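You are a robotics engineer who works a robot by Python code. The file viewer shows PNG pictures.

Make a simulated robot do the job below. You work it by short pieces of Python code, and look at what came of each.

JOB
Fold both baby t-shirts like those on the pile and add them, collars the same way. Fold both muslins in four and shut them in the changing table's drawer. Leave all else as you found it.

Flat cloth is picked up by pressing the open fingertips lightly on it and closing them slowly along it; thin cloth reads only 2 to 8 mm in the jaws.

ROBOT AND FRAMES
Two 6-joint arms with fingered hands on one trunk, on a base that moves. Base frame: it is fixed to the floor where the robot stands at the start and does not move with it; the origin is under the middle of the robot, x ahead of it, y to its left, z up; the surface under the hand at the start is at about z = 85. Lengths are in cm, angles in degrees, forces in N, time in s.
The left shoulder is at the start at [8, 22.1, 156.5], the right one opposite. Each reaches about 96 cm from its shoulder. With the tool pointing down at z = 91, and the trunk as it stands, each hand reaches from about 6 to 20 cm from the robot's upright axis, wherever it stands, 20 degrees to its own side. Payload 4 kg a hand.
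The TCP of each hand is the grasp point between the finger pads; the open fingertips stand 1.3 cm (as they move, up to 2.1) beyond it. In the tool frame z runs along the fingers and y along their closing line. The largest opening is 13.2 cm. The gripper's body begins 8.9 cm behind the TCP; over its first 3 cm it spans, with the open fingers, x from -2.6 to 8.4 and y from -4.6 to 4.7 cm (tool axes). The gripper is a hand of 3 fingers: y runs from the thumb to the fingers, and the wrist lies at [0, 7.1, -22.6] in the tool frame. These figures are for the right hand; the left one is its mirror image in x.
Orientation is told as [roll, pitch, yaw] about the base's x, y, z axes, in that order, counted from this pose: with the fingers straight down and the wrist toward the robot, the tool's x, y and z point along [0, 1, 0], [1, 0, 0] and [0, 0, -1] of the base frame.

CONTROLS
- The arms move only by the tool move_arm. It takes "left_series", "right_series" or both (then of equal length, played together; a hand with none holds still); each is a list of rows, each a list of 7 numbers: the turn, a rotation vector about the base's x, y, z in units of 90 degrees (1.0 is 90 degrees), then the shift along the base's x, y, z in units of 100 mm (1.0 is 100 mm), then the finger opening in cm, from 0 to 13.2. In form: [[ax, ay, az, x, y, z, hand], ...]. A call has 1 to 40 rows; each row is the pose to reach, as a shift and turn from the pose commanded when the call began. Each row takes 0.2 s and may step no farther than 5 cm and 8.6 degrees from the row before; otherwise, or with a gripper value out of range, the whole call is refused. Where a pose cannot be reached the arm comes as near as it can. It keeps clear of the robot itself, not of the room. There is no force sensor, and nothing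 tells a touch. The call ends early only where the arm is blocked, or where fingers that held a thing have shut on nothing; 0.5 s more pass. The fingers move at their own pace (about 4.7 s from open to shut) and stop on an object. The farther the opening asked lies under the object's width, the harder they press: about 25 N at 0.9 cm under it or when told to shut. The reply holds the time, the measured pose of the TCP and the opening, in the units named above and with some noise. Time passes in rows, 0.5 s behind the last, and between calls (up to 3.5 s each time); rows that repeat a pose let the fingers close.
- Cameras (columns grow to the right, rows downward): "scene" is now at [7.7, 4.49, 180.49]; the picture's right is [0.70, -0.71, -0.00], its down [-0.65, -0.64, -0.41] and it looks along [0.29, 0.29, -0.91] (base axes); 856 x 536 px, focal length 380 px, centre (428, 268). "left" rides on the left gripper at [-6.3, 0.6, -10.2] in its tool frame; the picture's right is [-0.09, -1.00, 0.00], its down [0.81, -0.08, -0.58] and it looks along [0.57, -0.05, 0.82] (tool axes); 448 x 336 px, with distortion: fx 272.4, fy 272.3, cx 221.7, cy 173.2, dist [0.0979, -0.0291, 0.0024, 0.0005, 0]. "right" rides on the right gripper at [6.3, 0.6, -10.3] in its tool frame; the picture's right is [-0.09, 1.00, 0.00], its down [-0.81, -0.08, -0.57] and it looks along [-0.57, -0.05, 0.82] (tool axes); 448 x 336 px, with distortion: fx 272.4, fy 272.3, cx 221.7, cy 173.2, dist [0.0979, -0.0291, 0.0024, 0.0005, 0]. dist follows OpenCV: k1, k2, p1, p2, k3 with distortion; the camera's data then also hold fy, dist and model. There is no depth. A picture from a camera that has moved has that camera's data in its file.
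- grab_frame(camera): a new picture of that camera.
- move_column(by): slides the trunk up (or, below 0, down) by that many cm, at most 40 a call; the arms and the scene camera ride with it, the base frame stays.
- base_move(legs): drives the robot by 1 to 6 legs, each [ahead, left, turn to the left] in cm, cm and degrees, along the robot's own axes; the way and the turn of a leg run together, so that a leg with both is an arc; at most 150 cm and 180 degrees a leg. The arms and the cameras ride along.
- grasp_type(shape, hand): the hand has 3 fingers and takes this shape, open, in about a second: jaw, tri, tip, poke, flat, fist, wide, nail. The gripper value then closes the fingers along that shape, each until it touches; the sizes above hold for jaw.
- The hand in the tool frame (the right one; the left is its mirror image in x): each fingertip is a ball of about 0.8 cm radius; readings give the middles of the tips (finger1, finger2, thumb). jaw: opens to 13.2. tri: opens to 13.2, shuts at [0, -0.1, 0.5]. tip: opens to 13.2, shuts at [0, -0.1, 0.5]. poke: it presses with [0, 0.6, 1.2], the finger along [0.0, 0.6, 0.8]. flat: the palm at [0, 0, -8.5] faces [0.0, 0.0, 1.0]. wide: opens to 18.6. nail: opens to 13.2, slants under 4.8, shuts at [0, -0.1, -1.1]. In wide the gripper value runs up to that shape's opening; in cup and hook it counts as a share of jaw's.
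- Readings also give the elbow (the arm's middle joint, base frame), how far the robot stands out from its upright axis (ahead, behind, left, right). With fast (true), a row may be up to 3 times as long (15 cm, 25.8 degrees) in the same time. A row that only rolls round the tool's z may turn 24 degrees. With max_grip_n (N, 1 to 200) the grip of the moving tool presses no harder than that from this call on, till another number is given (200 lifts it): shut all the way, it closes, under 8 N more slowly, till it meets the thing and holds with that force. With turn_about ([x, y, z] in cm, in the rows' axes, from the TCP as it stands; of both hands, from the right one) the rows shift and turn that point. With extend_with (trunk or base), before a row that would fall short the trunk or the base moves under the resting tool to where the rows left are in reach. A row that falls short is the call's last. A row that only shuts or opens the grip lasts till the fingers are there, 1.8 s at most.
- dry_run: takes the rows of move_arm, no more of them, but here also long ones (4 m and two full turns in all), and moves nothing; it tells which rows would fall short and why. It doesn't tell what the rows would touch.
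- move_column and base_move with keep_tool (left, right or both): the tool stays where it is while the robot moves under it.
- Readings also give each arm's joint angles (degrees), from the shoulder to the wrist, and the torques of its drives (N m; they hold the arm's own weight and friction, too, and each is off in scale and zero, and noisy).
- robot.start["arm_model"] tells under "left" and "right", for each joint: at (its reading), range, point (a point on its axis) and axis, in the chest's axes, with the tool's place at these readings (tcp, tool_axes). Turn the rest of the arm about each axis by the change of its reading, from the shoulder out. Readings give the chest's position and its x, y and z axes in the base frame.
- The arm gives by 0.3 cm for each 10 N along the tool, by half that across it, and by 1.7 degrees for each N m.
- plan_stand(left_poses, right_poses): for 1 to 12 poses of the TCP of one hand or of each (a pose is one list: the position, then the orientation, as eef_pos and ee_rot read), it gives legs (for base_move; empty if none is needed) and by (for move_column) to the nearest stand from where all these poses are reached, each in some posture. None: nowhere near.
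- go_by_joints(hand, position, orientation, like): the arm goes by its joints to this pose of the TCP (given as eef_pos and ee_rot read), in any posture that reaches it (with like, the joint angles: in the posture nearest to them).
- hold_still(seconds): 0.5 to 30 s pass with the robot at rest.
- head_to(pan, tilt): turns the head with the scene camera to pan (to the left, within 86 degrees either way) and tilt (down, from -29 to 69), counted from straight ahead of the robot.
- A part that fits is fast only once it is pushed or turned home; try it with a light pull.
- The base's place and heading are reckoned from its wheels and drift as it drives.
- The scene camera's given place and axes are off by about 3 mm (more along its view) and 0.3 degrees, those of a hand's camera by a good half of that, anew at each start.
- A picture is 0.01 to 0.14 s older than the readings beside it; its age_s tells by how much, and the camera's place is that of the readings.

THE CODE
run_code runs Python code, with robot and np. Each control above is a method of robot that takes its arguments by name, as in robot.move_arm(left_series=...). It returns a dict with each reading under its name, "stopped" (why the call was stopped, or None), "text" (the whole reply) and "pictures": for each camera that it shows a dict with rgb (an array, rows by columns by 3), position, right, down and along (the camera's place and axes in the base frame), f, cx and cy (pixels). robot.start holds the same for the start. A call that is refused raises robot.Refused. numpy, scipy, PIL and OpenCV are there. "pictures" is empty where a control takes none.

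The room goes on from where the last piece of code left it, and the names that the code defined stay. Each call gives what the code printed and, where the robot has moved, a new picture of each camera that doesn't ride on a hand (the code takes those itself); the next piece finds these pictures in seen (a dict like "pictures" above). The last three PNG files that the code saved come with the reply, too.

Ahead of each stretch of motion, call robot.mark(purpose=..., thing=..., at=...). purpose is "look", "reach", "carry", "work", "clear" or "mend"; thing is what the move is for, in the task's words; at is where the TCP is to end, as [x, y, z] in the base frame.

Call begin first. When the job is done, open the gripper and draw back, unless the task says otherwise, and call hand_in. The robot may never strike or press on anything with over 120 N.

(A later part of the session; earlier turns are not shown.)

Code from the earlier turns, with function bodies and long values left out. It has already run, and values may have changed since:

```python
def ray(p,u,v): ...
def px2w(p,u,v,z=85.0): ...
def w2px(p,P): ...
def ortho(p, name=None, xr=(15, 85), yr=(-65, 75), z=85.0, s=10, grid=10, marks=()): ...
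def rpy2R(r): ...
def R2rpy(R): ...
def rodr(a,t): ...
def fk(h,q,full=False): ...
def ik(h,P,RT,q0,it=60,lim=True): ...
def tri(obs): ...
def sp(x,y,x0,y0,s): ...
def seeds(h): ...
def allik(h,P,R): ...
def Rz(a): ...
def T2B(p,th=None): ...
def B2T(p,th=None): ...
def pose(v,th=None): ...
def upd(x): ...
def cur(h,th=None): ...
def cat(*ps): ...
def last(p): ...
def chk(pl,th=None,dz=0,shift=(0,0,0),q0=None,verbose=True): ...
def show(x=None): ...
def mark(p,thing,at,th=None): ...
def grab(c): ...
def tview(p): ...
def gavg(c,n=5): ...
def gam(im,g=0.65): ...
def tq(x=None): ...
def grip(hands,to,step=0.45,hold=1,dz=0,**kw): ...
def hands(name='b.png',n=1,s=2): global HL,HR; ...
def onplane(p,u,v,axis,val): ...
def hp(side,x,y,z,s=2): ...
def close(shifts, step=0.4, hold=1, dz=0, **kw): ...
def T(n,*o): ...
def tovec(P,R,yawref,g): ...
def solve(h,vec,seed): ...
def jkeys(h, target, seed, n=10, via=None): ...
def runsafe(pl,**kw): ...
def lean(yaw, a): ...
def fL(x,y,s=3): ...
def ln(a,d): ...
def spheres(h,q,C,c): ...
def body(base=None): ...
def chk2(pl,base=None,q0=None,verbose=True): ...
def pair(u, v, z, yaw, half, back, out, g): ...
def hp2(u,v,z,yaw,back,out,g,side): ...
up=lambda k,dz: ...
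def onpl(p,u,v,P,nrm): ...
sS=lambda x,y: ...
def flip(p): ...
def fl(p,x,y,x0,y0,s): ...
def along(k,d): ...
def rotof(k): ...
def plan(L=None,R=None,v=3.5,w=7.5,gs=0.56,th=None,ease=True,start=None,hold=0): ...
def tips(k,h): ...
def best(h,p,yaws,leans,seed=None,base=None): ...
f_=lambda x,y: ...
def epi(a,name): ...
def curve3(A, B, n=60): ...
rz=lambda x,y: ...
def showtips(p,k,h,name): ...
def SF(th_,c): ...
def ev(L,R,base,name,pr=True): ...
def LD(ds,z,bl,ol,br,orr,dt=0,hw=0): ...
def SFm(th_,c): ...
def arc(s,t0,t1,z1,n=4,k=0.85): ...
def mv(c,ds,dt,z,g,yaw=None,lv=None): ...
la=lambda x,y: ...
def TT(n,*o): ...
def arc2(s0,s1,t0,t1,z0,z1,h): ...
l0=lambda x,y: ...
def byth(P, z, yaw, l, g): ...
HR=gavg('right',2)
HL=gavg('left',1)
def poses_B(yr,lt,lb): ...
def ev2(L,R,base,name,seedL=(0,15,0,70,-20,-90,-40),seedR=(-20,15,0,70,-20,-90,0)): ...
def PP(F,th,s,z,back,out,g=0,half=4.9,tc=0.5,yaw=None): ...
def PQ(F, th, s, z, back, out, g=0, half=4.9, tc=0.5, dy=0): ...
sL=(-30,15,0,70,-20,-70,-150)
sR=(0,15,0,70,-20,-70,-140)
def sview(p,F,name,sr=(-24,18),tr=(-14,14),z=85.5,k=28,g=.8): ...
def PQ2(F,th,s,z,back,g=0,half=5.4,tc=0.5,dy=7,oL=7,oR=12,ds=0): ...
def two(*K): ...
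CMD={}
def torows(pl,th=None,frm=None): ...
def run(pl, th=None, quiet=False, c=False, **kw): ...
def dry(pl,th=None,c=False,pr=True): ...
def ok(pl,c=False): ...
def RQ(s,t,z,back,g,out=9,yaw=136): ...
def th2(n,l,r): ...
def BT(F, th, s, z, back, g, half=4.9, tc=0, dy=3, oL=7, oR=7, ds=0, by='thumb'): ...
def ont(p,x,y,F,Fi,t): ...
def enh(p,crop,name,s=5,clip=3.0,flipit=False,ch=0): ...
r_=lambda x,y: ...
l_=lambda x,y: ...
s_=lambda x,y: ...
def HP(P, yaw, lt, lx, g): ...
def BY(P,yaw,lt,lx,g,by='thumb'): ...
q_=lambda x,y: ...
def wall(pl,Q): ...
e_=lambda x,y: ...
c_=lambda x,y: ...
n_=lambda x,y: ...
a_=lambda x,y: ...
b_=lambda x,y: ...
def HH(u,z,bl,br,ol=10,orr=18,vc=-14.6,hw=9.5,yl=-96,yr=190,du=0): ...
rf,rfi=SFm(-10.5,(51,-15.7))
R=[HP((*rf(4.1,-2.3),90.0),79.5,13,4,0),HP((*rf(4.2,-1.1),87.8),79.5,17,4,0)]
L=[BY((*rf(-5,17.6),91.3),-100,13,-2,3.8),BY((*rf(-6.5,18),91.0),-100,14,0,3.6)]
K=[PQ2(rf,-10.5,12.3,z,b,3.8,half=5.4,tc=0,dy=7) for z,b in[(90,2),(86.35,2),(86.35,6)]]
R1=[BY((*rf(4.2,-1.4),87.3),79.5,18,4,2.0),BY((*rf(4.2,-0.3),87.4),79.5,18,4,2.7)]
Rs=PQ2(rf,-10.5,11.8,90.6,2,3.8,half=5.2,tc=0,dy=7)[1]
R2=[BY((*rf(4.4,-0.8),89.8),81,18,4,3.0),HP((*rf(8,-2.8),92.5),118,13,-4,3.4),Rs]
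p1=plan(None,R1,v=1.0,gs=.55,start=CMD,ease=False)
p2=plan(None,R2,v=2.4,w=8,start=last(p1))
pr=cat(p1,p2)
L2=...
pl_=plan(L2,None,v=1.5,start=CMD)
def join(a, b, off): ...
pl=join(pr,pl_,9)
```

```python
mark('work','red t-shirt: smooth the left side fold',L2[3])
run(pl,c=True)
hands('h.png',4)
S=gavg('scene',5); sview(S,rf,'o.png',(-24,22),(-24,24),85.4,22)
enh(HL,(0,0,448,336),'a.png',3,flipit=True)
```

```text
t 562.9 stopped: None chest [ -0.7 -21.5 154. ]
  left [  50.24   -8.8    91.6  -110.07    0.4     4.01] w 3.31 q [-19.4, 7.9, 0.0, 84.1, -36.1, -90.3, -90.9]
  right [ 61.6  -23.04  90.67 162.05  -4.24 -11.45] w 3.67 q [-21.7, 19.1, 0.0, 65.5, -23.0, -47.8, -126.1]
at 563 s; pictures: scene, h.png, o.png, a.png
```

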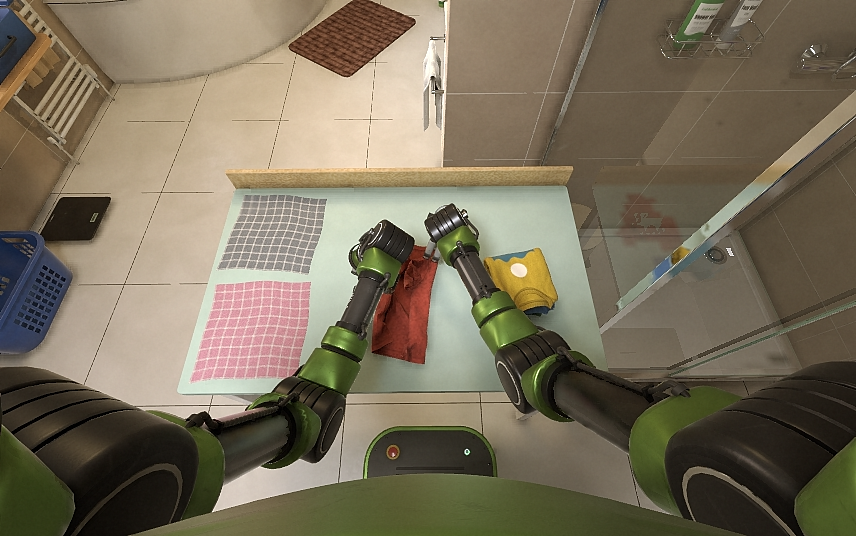

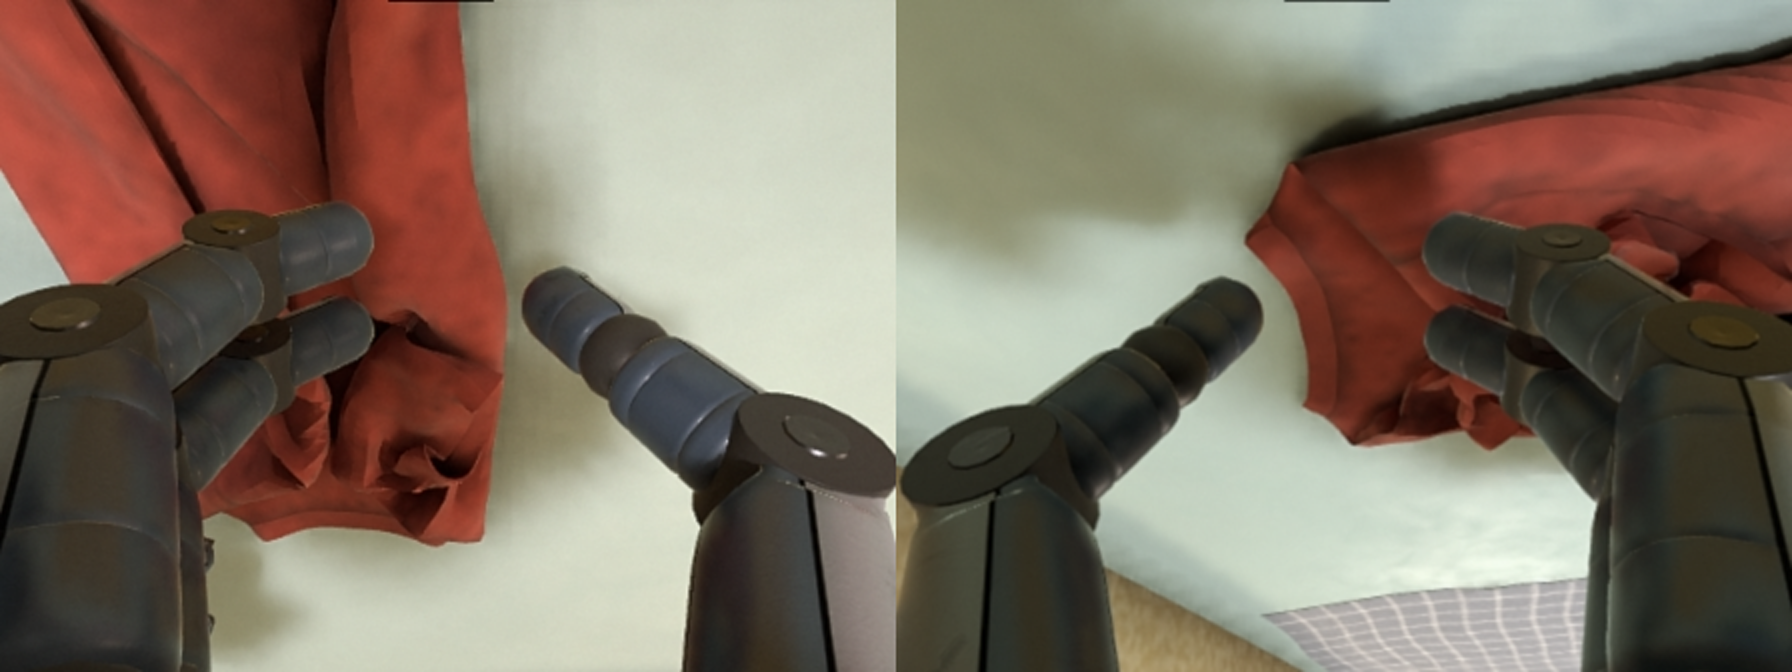

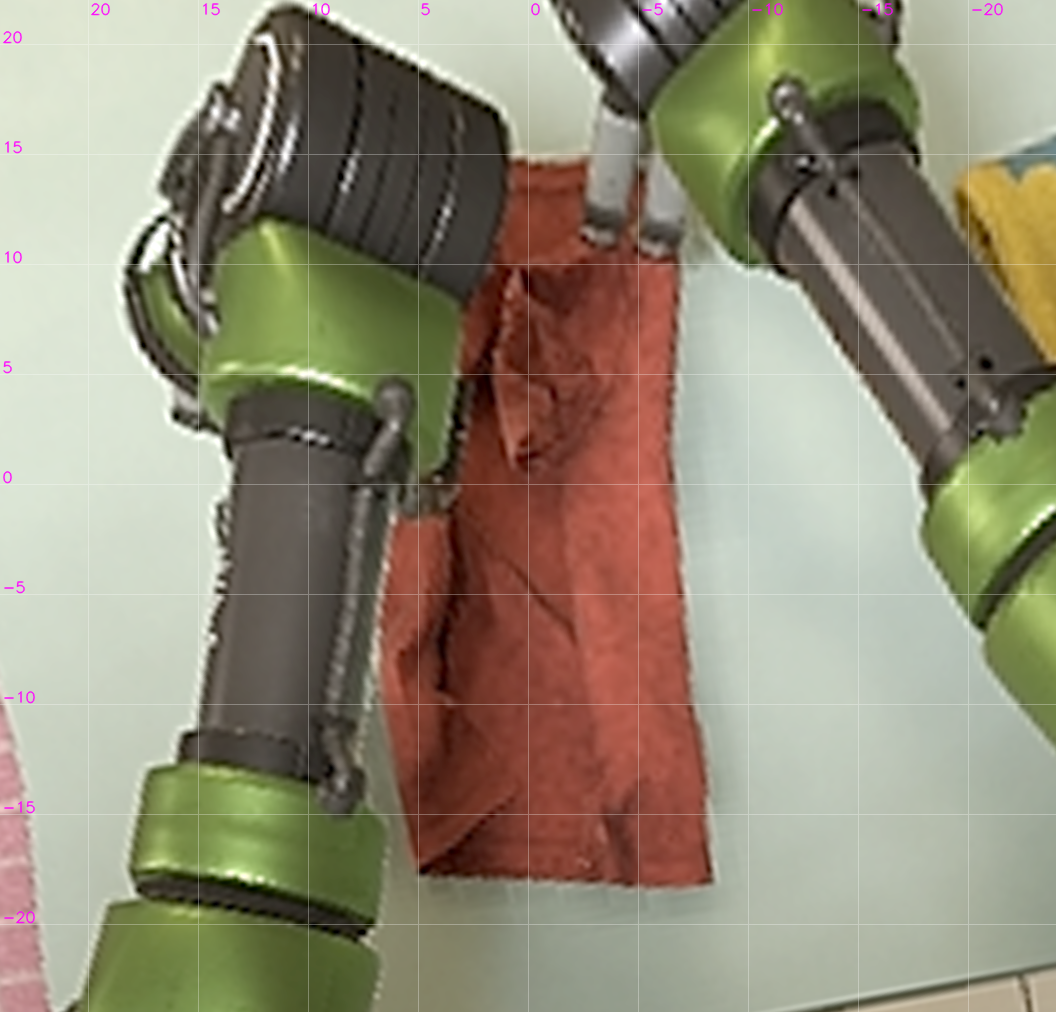

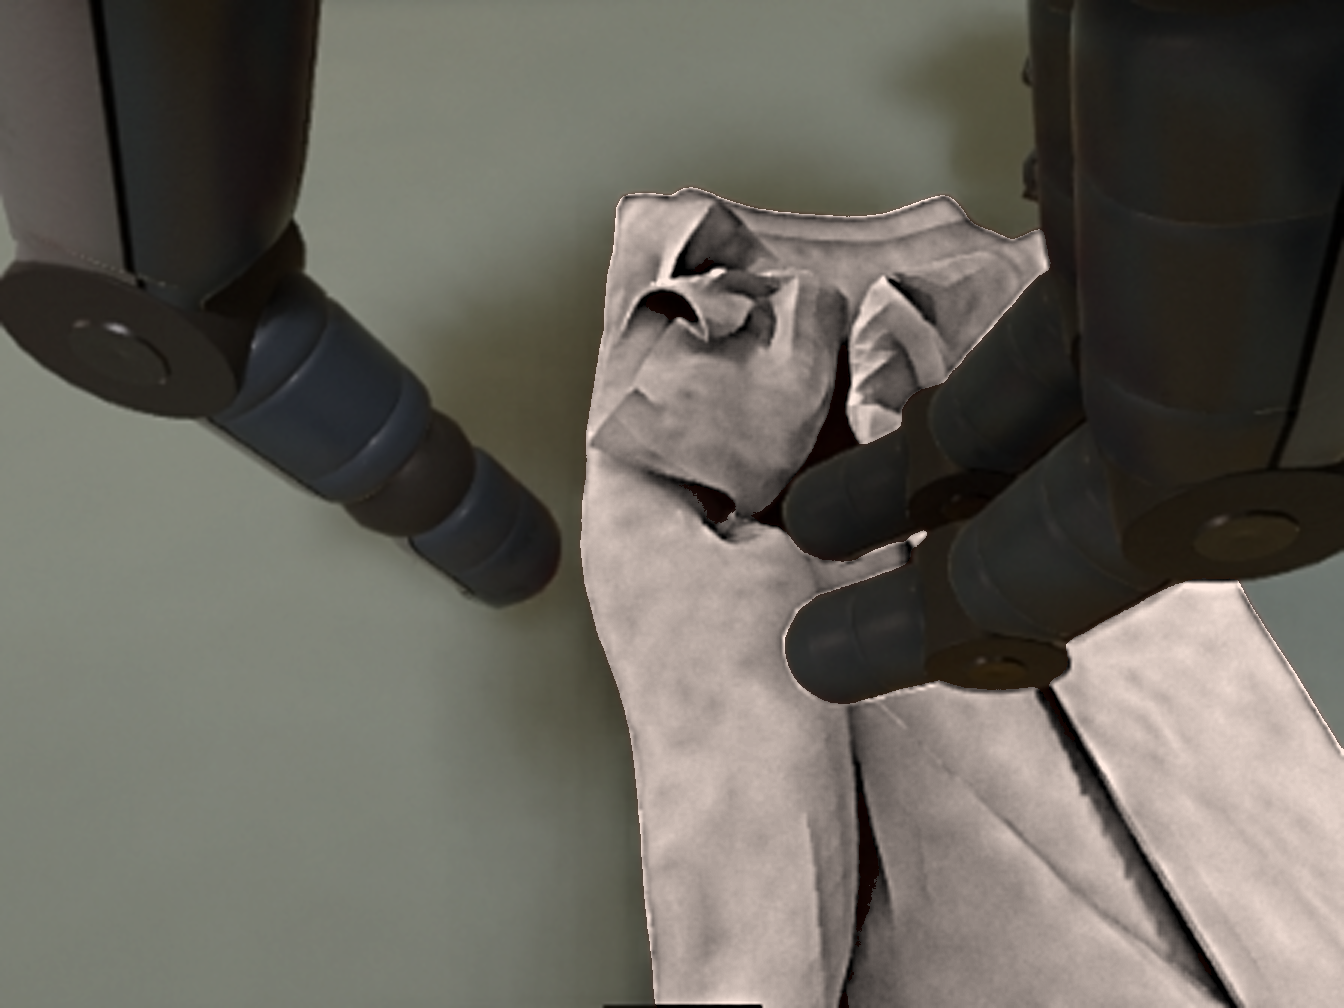

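```python
sview(HL,rf,'o.png',(-9,19),(-12,12),85.7,40)
sview(HR,rf,'o2.png',(0,19),(-12,12),85.7,45)
for n,x,y in [('shL',483,541),('colL',440,545),('colR',265,540),('f1',505,310),('f2',472,180),('f3',460,5),('r1',70,280),('r2',3,175)]:
    print(n,rfi(hp('l',x,y,85.3)),rfi(hp('l',x,y,86.0)))
for n,x,y in [('shR',1294,162),('notch',1268,212),('colR',1245,240),('colmid',1303,335),('colL',1304,408),('shL',1355,445),('fold',1450,118),('fold',1700,62)]:
    print(n,rfi(hp('r',x,y,85.3)),rfi(hp('r',x,y,86.0)))
```

```text
shL [15.1  6.9] [14.1  6.9]
colL [15.5  4.7] [14.5  4.8]
colR [15.1 -4.2] [14.1 -3.7]
f1 [1.9 8.1] [1.3 8.1]
f2 [-2.8  7.1] [-3.1  7.2]
f3 [-7.2  7. ] [-7.3  7.1]
r1 [ 0.1 -7.1] [-0.2 -6.4]
r2 [-3.5 -7.4] [-3.7 -6.7]
shR [12.9 -6.3] [12.7 -6.6]
notch [14.  -4.9] [13.8 -5.3]
colR [15.  -4.1] [14.8 -4.6]
colmid [14.5  0.4] [14.2 -0.2]
colL [15.6  4.8] [15.4  3.9]
shL [14.   8.2] [13.8  7.1]
fold [ 8.5 -6.5] [ 8.6 -6.8]
fold [ 2.8 -6.4] [ 3.2 -6.7]
at 563 s; pictures: o.png, o2.png
```

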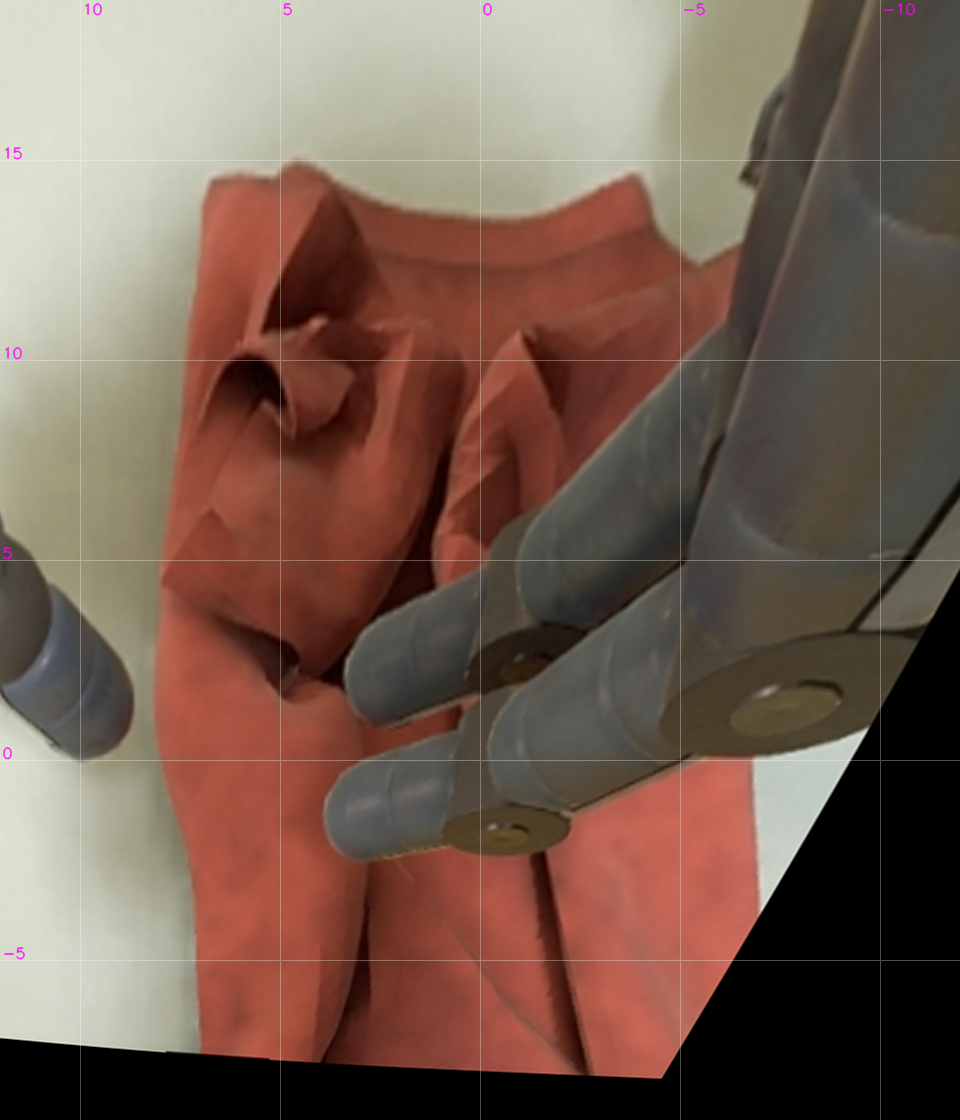

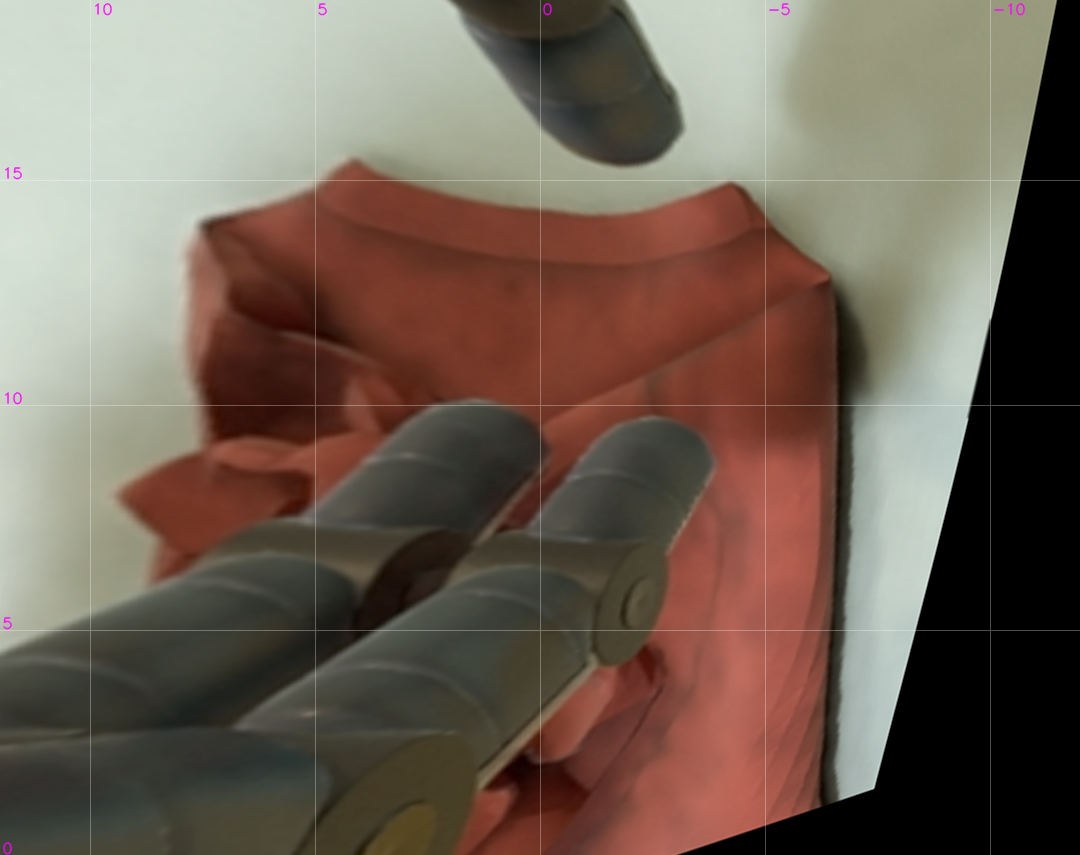

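```python
def XF(sl,tl,sr,tr,z,back,g,yl=-180,yr=163,oL=7,oR=10,th=-10.5):
    return ([*rf(sl,tl),z,yl,*(np.array(ln(back,th+180))+ln(oL,th+90)),g],[*rf(sr,tr),z,yr,*(np.array(ln(back,th+180))+ln(oR,th-90)),g])
K=[XF(12.8,5.5,11.8,-5.2,90.5,0,3.8),XF(12.8,5.5,11.8,-5.2,86.4,0,3.8),XF(11.7,5.4,10.7,-5.1,86.4,0,0),XF(8,5.3,7.3,-5.2,94,0,0),XF(-1.5,5,-1.8,-5.5,98.5,0,0),XF(-10,4.6,-10,-5.9,94.5,3,0),XF(-13.2,4.5,-13,-6,89.3,6,0),XF(-19,4.3,-19,-6.2,89.5,8,3)]
ev2(*two(*K),(0,0,0,0),'cross',sL,sR)
print(tips(K[1][0],'left'),tips(K[1][1],'right')); print([rfi(t) for t in tips(K[1][0],'left')],[rfi(t) for t in tips(K[1][1],'right')])
```

```text
cross errL [0.0, 0.0, 0.0, 0.0, 0.0, 0.0, 0.0, 0.0] errR [0.0, 0.0, 0.0, 0.0, 0.0, 0.0, 0.0, 0.0]
    gap [(0.8, 'wri', 'wri'), (1.0, 'wri', 'wri'), (0.8, 'wri', 'wri'), (0.5, 'wri', 'wri'), (0.6, 'wri', 'wri'), (1.0, 'wri', 'wri'), (1.4, 'wri', 'wri'), (1.8, 'wri', 'wri')]
    j6 [-43. -34. -36. -54. -65. -54. -40. -35.] [-49. -41. -42. -59. -71. -68. -63. -70.] j7 [-165. -164. -164. -165. -165. -162. -159. -153.] [-128. -123. -122. -129. -126. -112.  -99.  -89.]
[[ 61.9 -13.9  86.1]
 [ 61.9 -11.5  85.8]
 [ 67.3 -12.7  85.9]] [[ 58.7 -23.2  85.8]
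 [ 59.4 -21.   86.2]
 [ 64.3 -23.7  86. ]]
[array([10.4,  3.8]), array([10. ,  6.1]), array([15.5,  5.9])] [array([ 8.9, -6. ]), array([ 9.2, -3.7]), array([14.5, -5.4])]
at 563 s; pictures: none, as the robot has not moved
```

```python
Lh,Rh=XF(12.8,5.5,11.8,-5.0,90.6,0,3.8,oR=11); Rh[2]=89.6
L=[[57,-9.5,92.6,-145,0,7,3.6],Lh]
R=[list((cur('right')+Rh)/2),Rh]
pl=plan(L,R,v=2.6,w=8); Q=chk2(pl)
if ok(pl):
    mark('reach','red t-shirt: shoulders',Lh)
    run(pl)
    hands('h.png',4)
    sview(HL,rf,'o.png',(0,19),(-12,12),85.7,45)
    sview(HR,rf,'o2.png',(0,19),(-12,12),85.7,45)
```

```text
left 11 rows; bad [] err 0.0 min [ -18.    8.   59.  -35.  -87. -165.] max [-11.  24.  84.  -3. -44. -94.] step 9.0
right 11 rows; bad [] err 0.0 min [ -22.   20.   59.  -23.  -47. -127.] max [ -22.   22.   64.  -23.  -47. -126.] step 1.0
  gap (np.float64(-1.1), 0, 'wrist', 'wrist') rightmost (np.float64(-49.7), 0, 'upper') lowest (np.float64(97.0), 9, 'cam')
every row is in reach
t 565.6 stopped: None chest [ -0.6 -21.5 154. ]
  left [  64.56  -12.62   90.57 -179.83    1.18    6.9 ] w 3.67 q [-11.6, 23.0, 0.0, 60.4, -3.1, -44.0, -164.2]
  right [ 61.69 -22.81  89.57 163.39  -2.11 -10.95] w 3.67 q [-21.7, 21.1, 0.0, 61.2, -21.9, -46.8, -127.8]
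at 566 s; pictures: scene, h.png, o.png, o2.png
```

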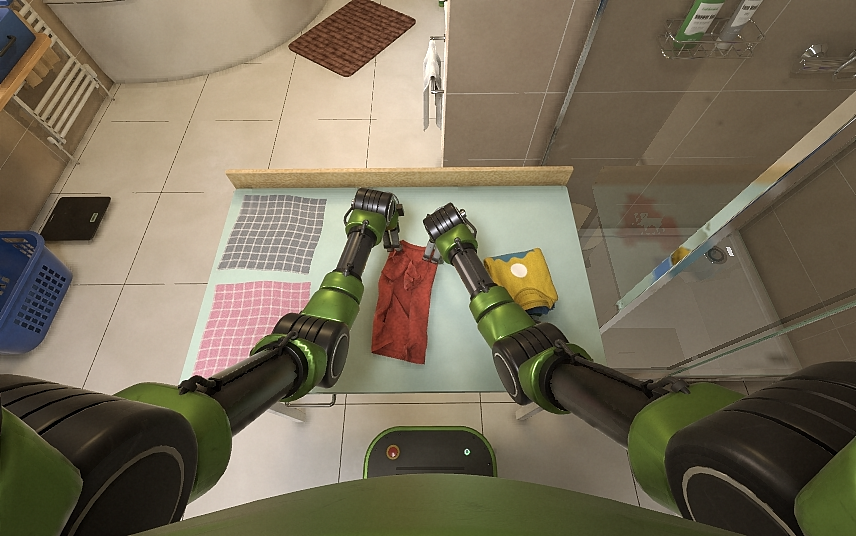

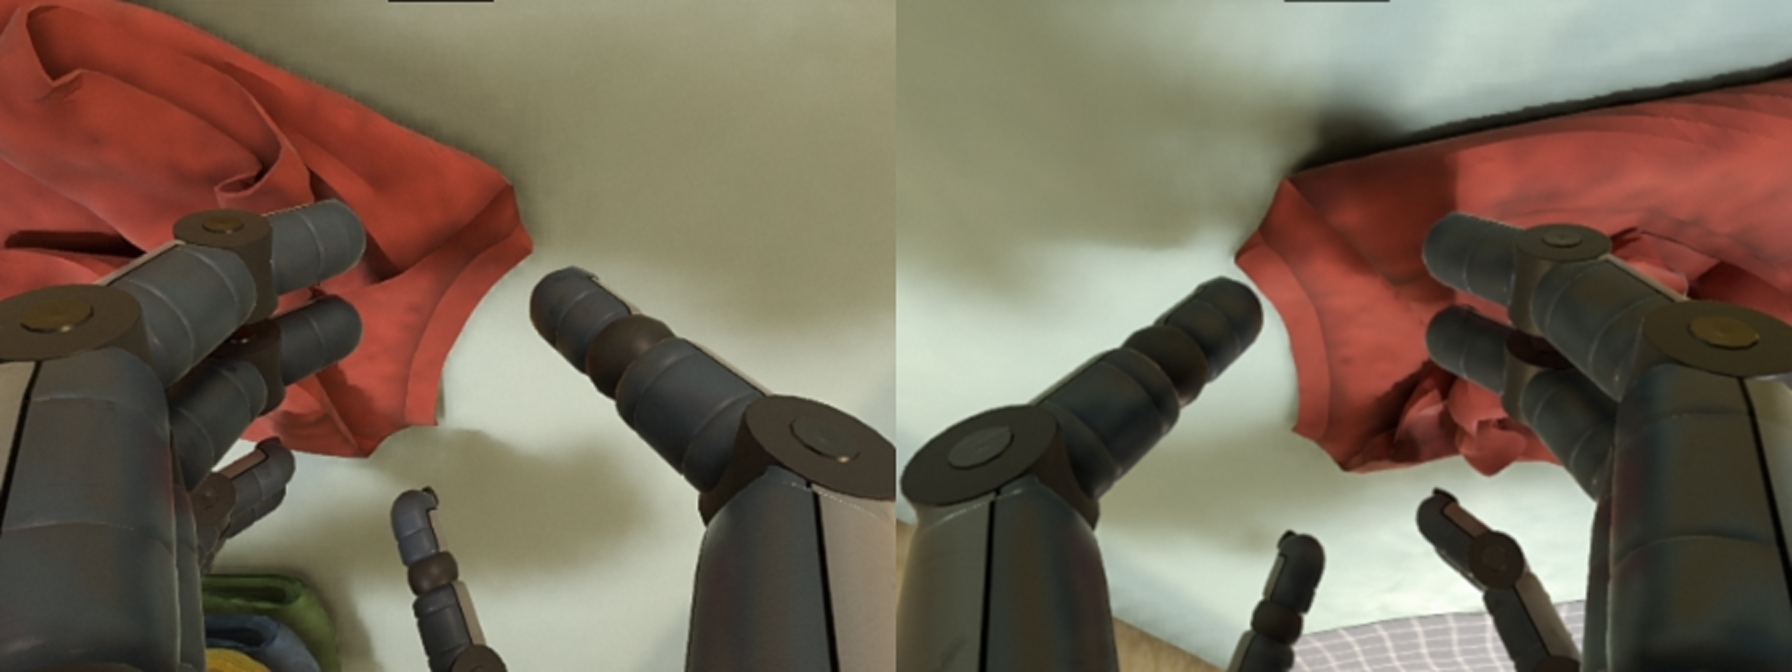

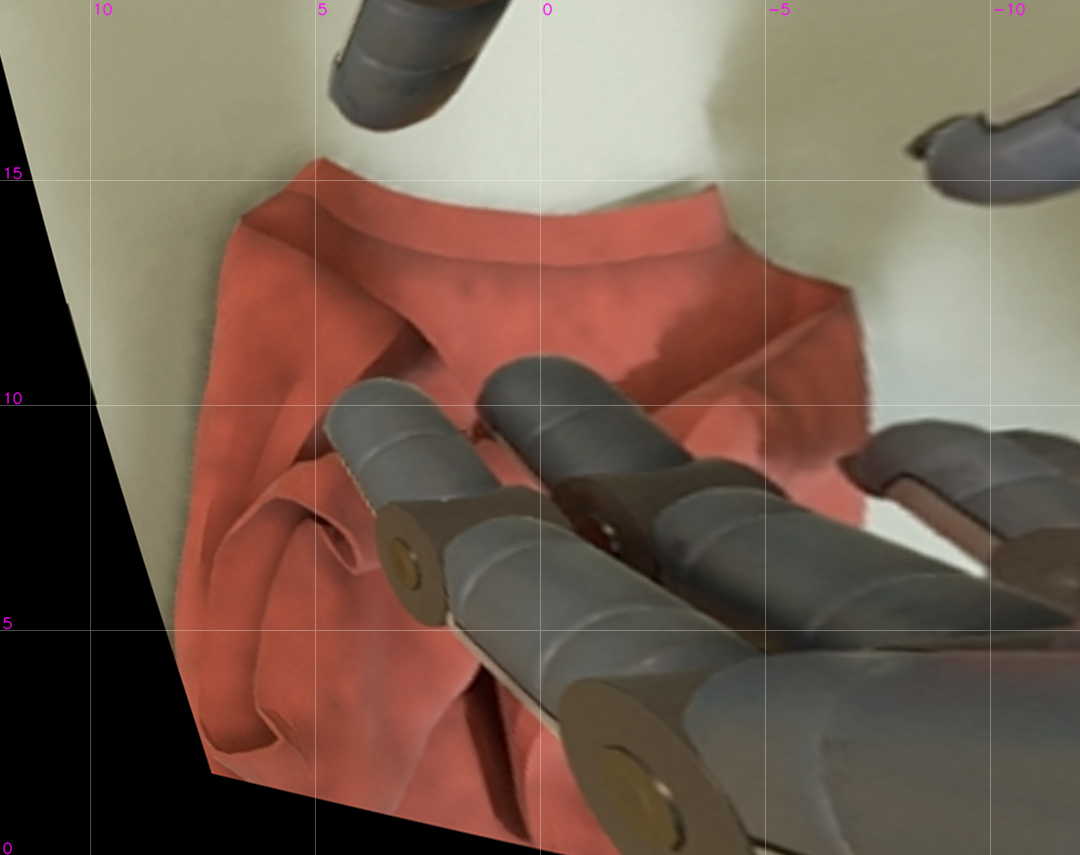

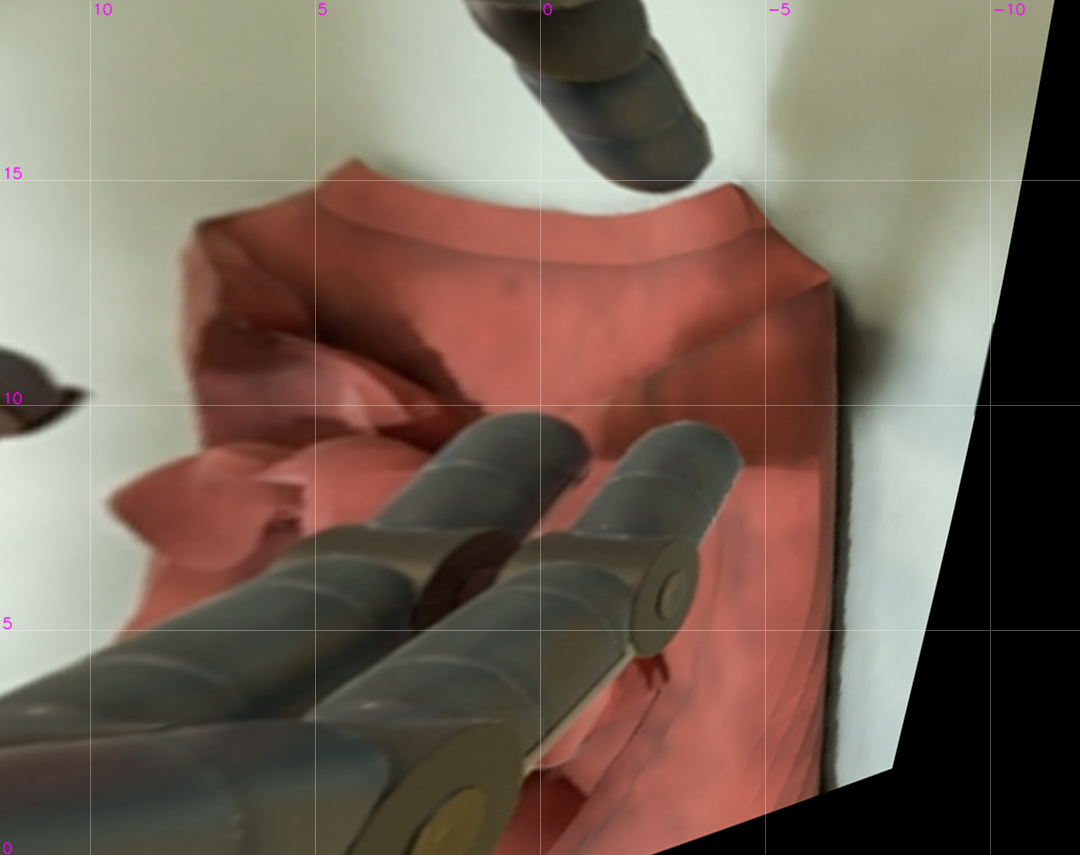

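```python
Lp,Rp=XF(13.0,5.6,12.05,-5.2,86.4,0,3.8,yr=160,oR=11); Rp[2]=86.35
print([rfi(t) for t in tips(Lp,'left')],[rfi(t) for t in tips(Rp,'right')])
pl=plan([up(Lp,1.8),Lp],[up(Rp,1.4),Rp],v=1.3)
mark('reach','red t-shirt: shoulders',Lp)
run(pl)
hands('a.png',2)
sh=lambda k,d,g,dz=0:[k[0]+d*np.cos(np.radians(k[3])),k[1]+d*np.sin(np.radians(k[3])),k[2]+dz,k[3],k[4],k[5],g]
pl=plan([sh(Lp,1.3,0,.03)],[sh(Rp,1.3,0,.03)],gs=0.4,start=CMD,ease=False,hold=1)
run(pl,c=True); tq()
hands('h.png',3)
```

```text
[array([10.6,  3.9]), array([10.1,  6.3]), array([15.7,  6.1])] [array([ 9.2, -5.8]), array([ 9.6, -3.5]), array([14.8, -5.5])]
t 567.2 stopped: None chest [ -0.9 -21.5 154. ]
  left [  64.81  -12.57   86.71 -180.32    1.34    6.89] w 3.74 q [-11.3, 26.9, 0.0, 47.4, -2.9, -35.0, -164.6]
  right [ 61.96 -22.92  86.73 159.99  -1.61 -10.9 ] w 3.78 q [-21.6, 24.7, 0.0, 50.7, -25.9, -42.7, -120.5]
t 570.0 stopped: None chest [ -0.8 -21.5 154. ]
  left [  63.6   -12.62   86.74 -180.33    1.14    6.89] w 0.0 q [-11.7, 23.8, 0.0, 52.4, -3.2, -36.8, -164.2]
  right [ 60.79 -22.52  86.63 160.03  -2.02 -10.86] w 0.68 q [-22.7, 22.3, 0.0, 54.2, -26.5, -43.9, -119.6]
    left tq [1.0, 12.58, 0.59, 6.62, -0.16, 0.37, 0.02] tips [[-1.21, 1.02, 0.39], [1.22, 0.62, 0.63], [0.08, -0.94, 0.52]]
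    right tq [-1.1, 11.24, -0.3, 5.59, 0.11, -0.23, -0.06] tips [[1.15, 0.85, 0.18], [-1.15, 0.52, 0.3], [0.05, -0.44, -0.02]]
at 570 s; pictures: scene, a.png, h.png
```

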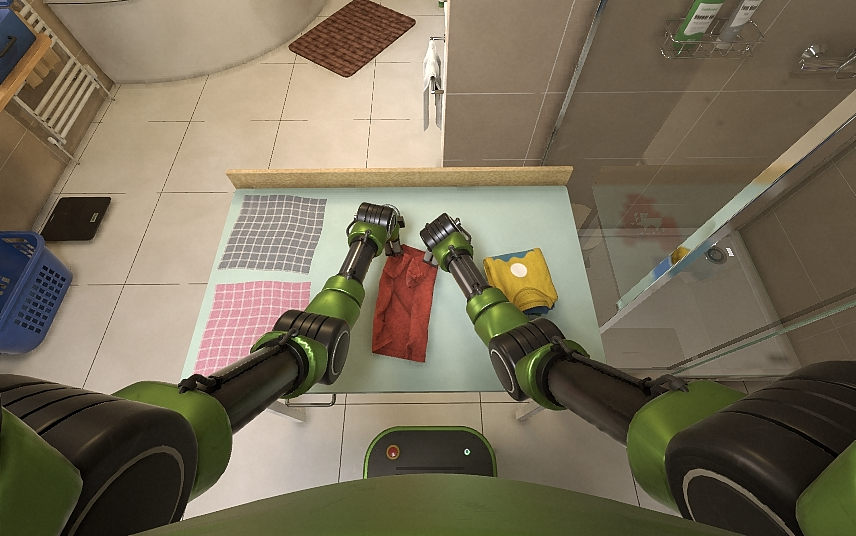

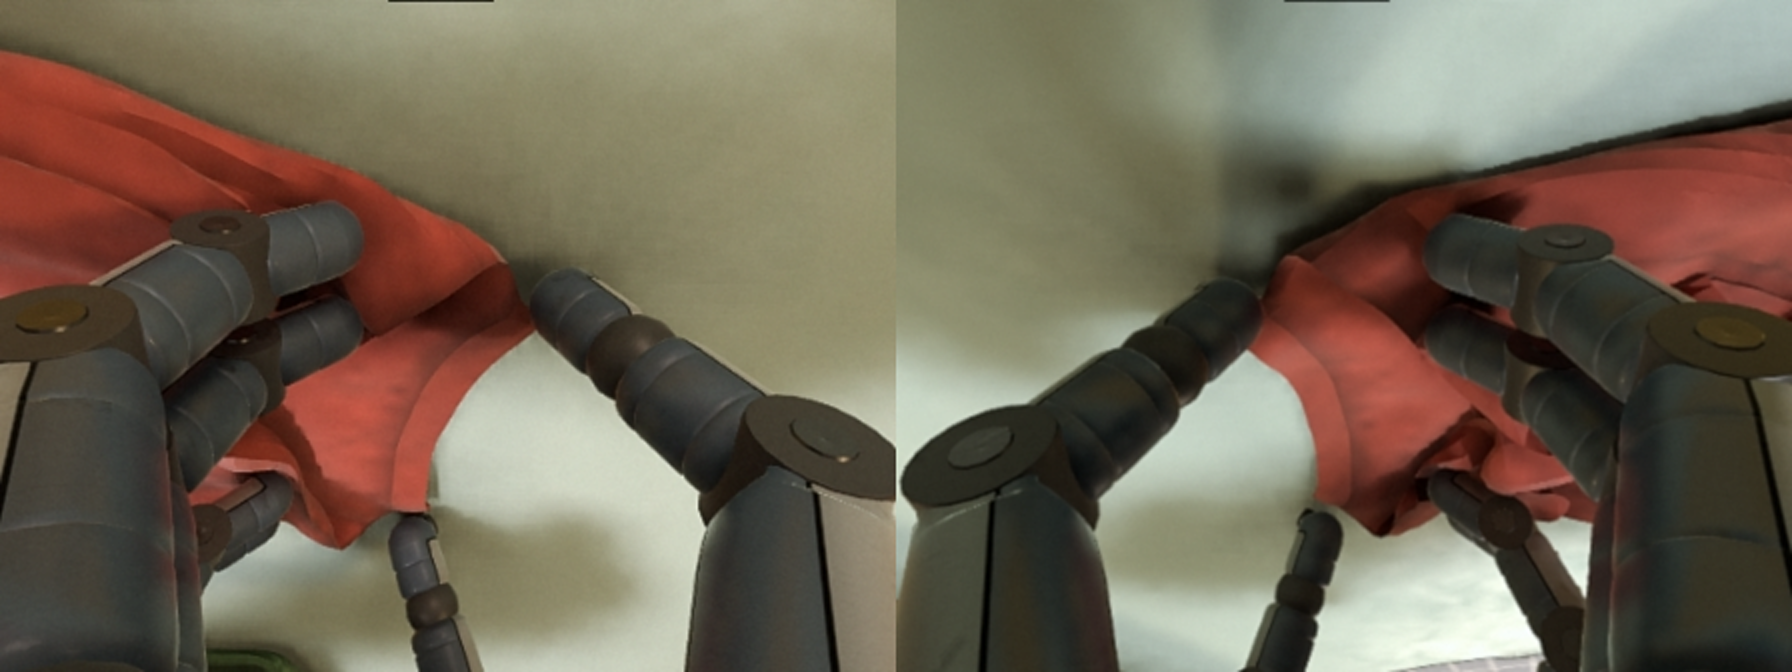

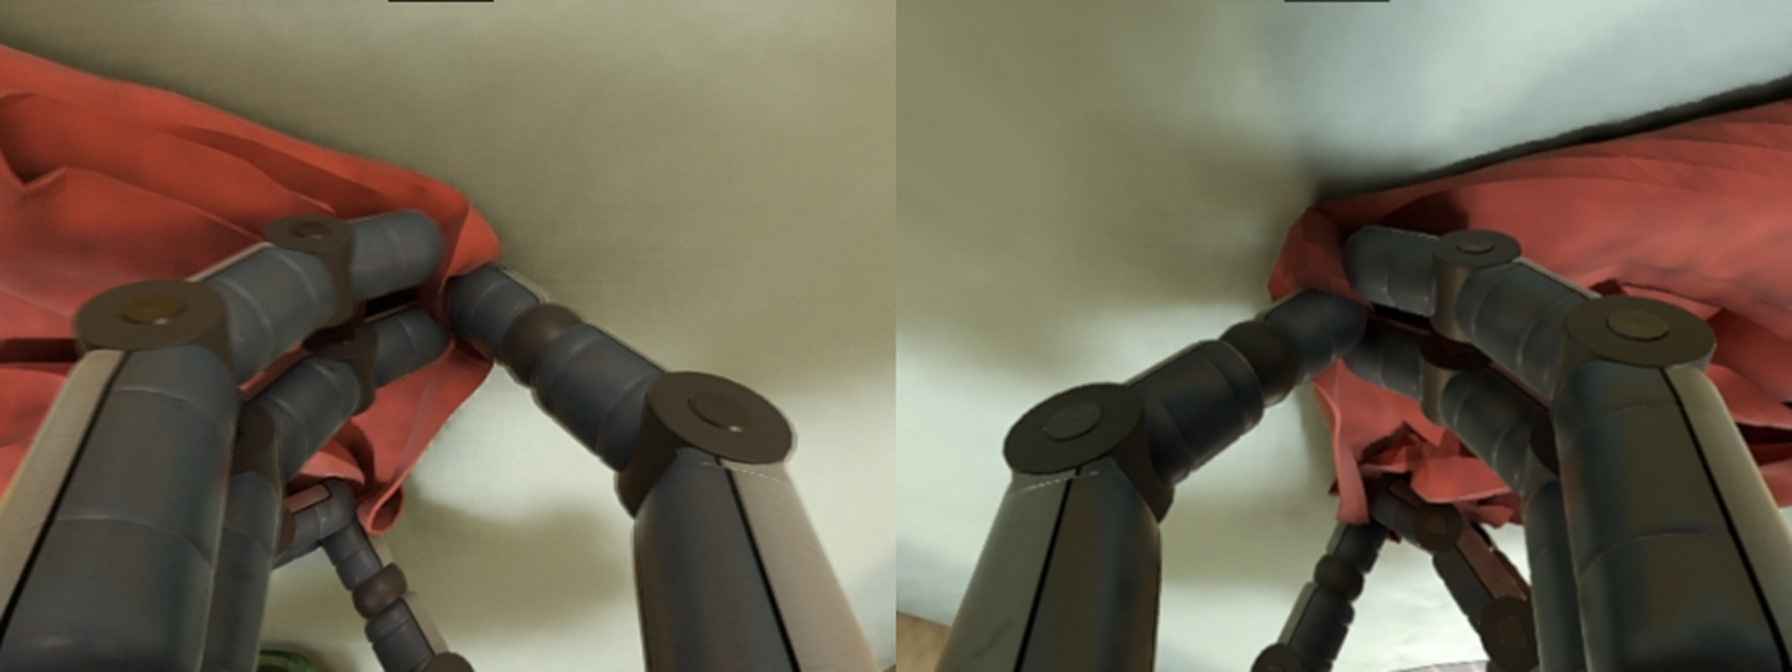

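```python
hands('h.png',6)
enh(HL,(150,70,310,280),'a.png',6)
enh(HR,(170,190,330,300),'b.png',8,flipit=False)
x=upd(robot.hold_still(seconds=0.5)); show(); tq()
```

```text
t 570.9 stopped: None chest [ -0.8 -21.5 154. ]
  left [  63.65  -12.62   86.7  -180.34    1.04    6.99] w 0.0 q [-11.7, 23.8, 0.0, 52.3, -3.2, -36.6, -164.2]
  right [ 60.8  -22.52  86.63 160.03  -2.02 -10.86] w 0.68 q [-22.7, 22.3, 0.0, 54.3, -26.5, -44.0, -119.7]
    left tq [0.67, 11.73, 0.22, 6.87, -0.16, 0.13, 0.02] tips [[-1.19, 0.83, 0.33], [1.22, 0.62, 0.63], [0.01, -0.82, 0.49]]
    right tq [-1.1, 10.57, -0.02, 5.48, 0.05, -0.08, 0.02] tips [[1.15, 0.85, 0.18], [-1.15, 0.52, 0.3], [0.05, -0.44, -0.02]]
at 571 s; pictures: scene, h.png, a.png, b.png
```

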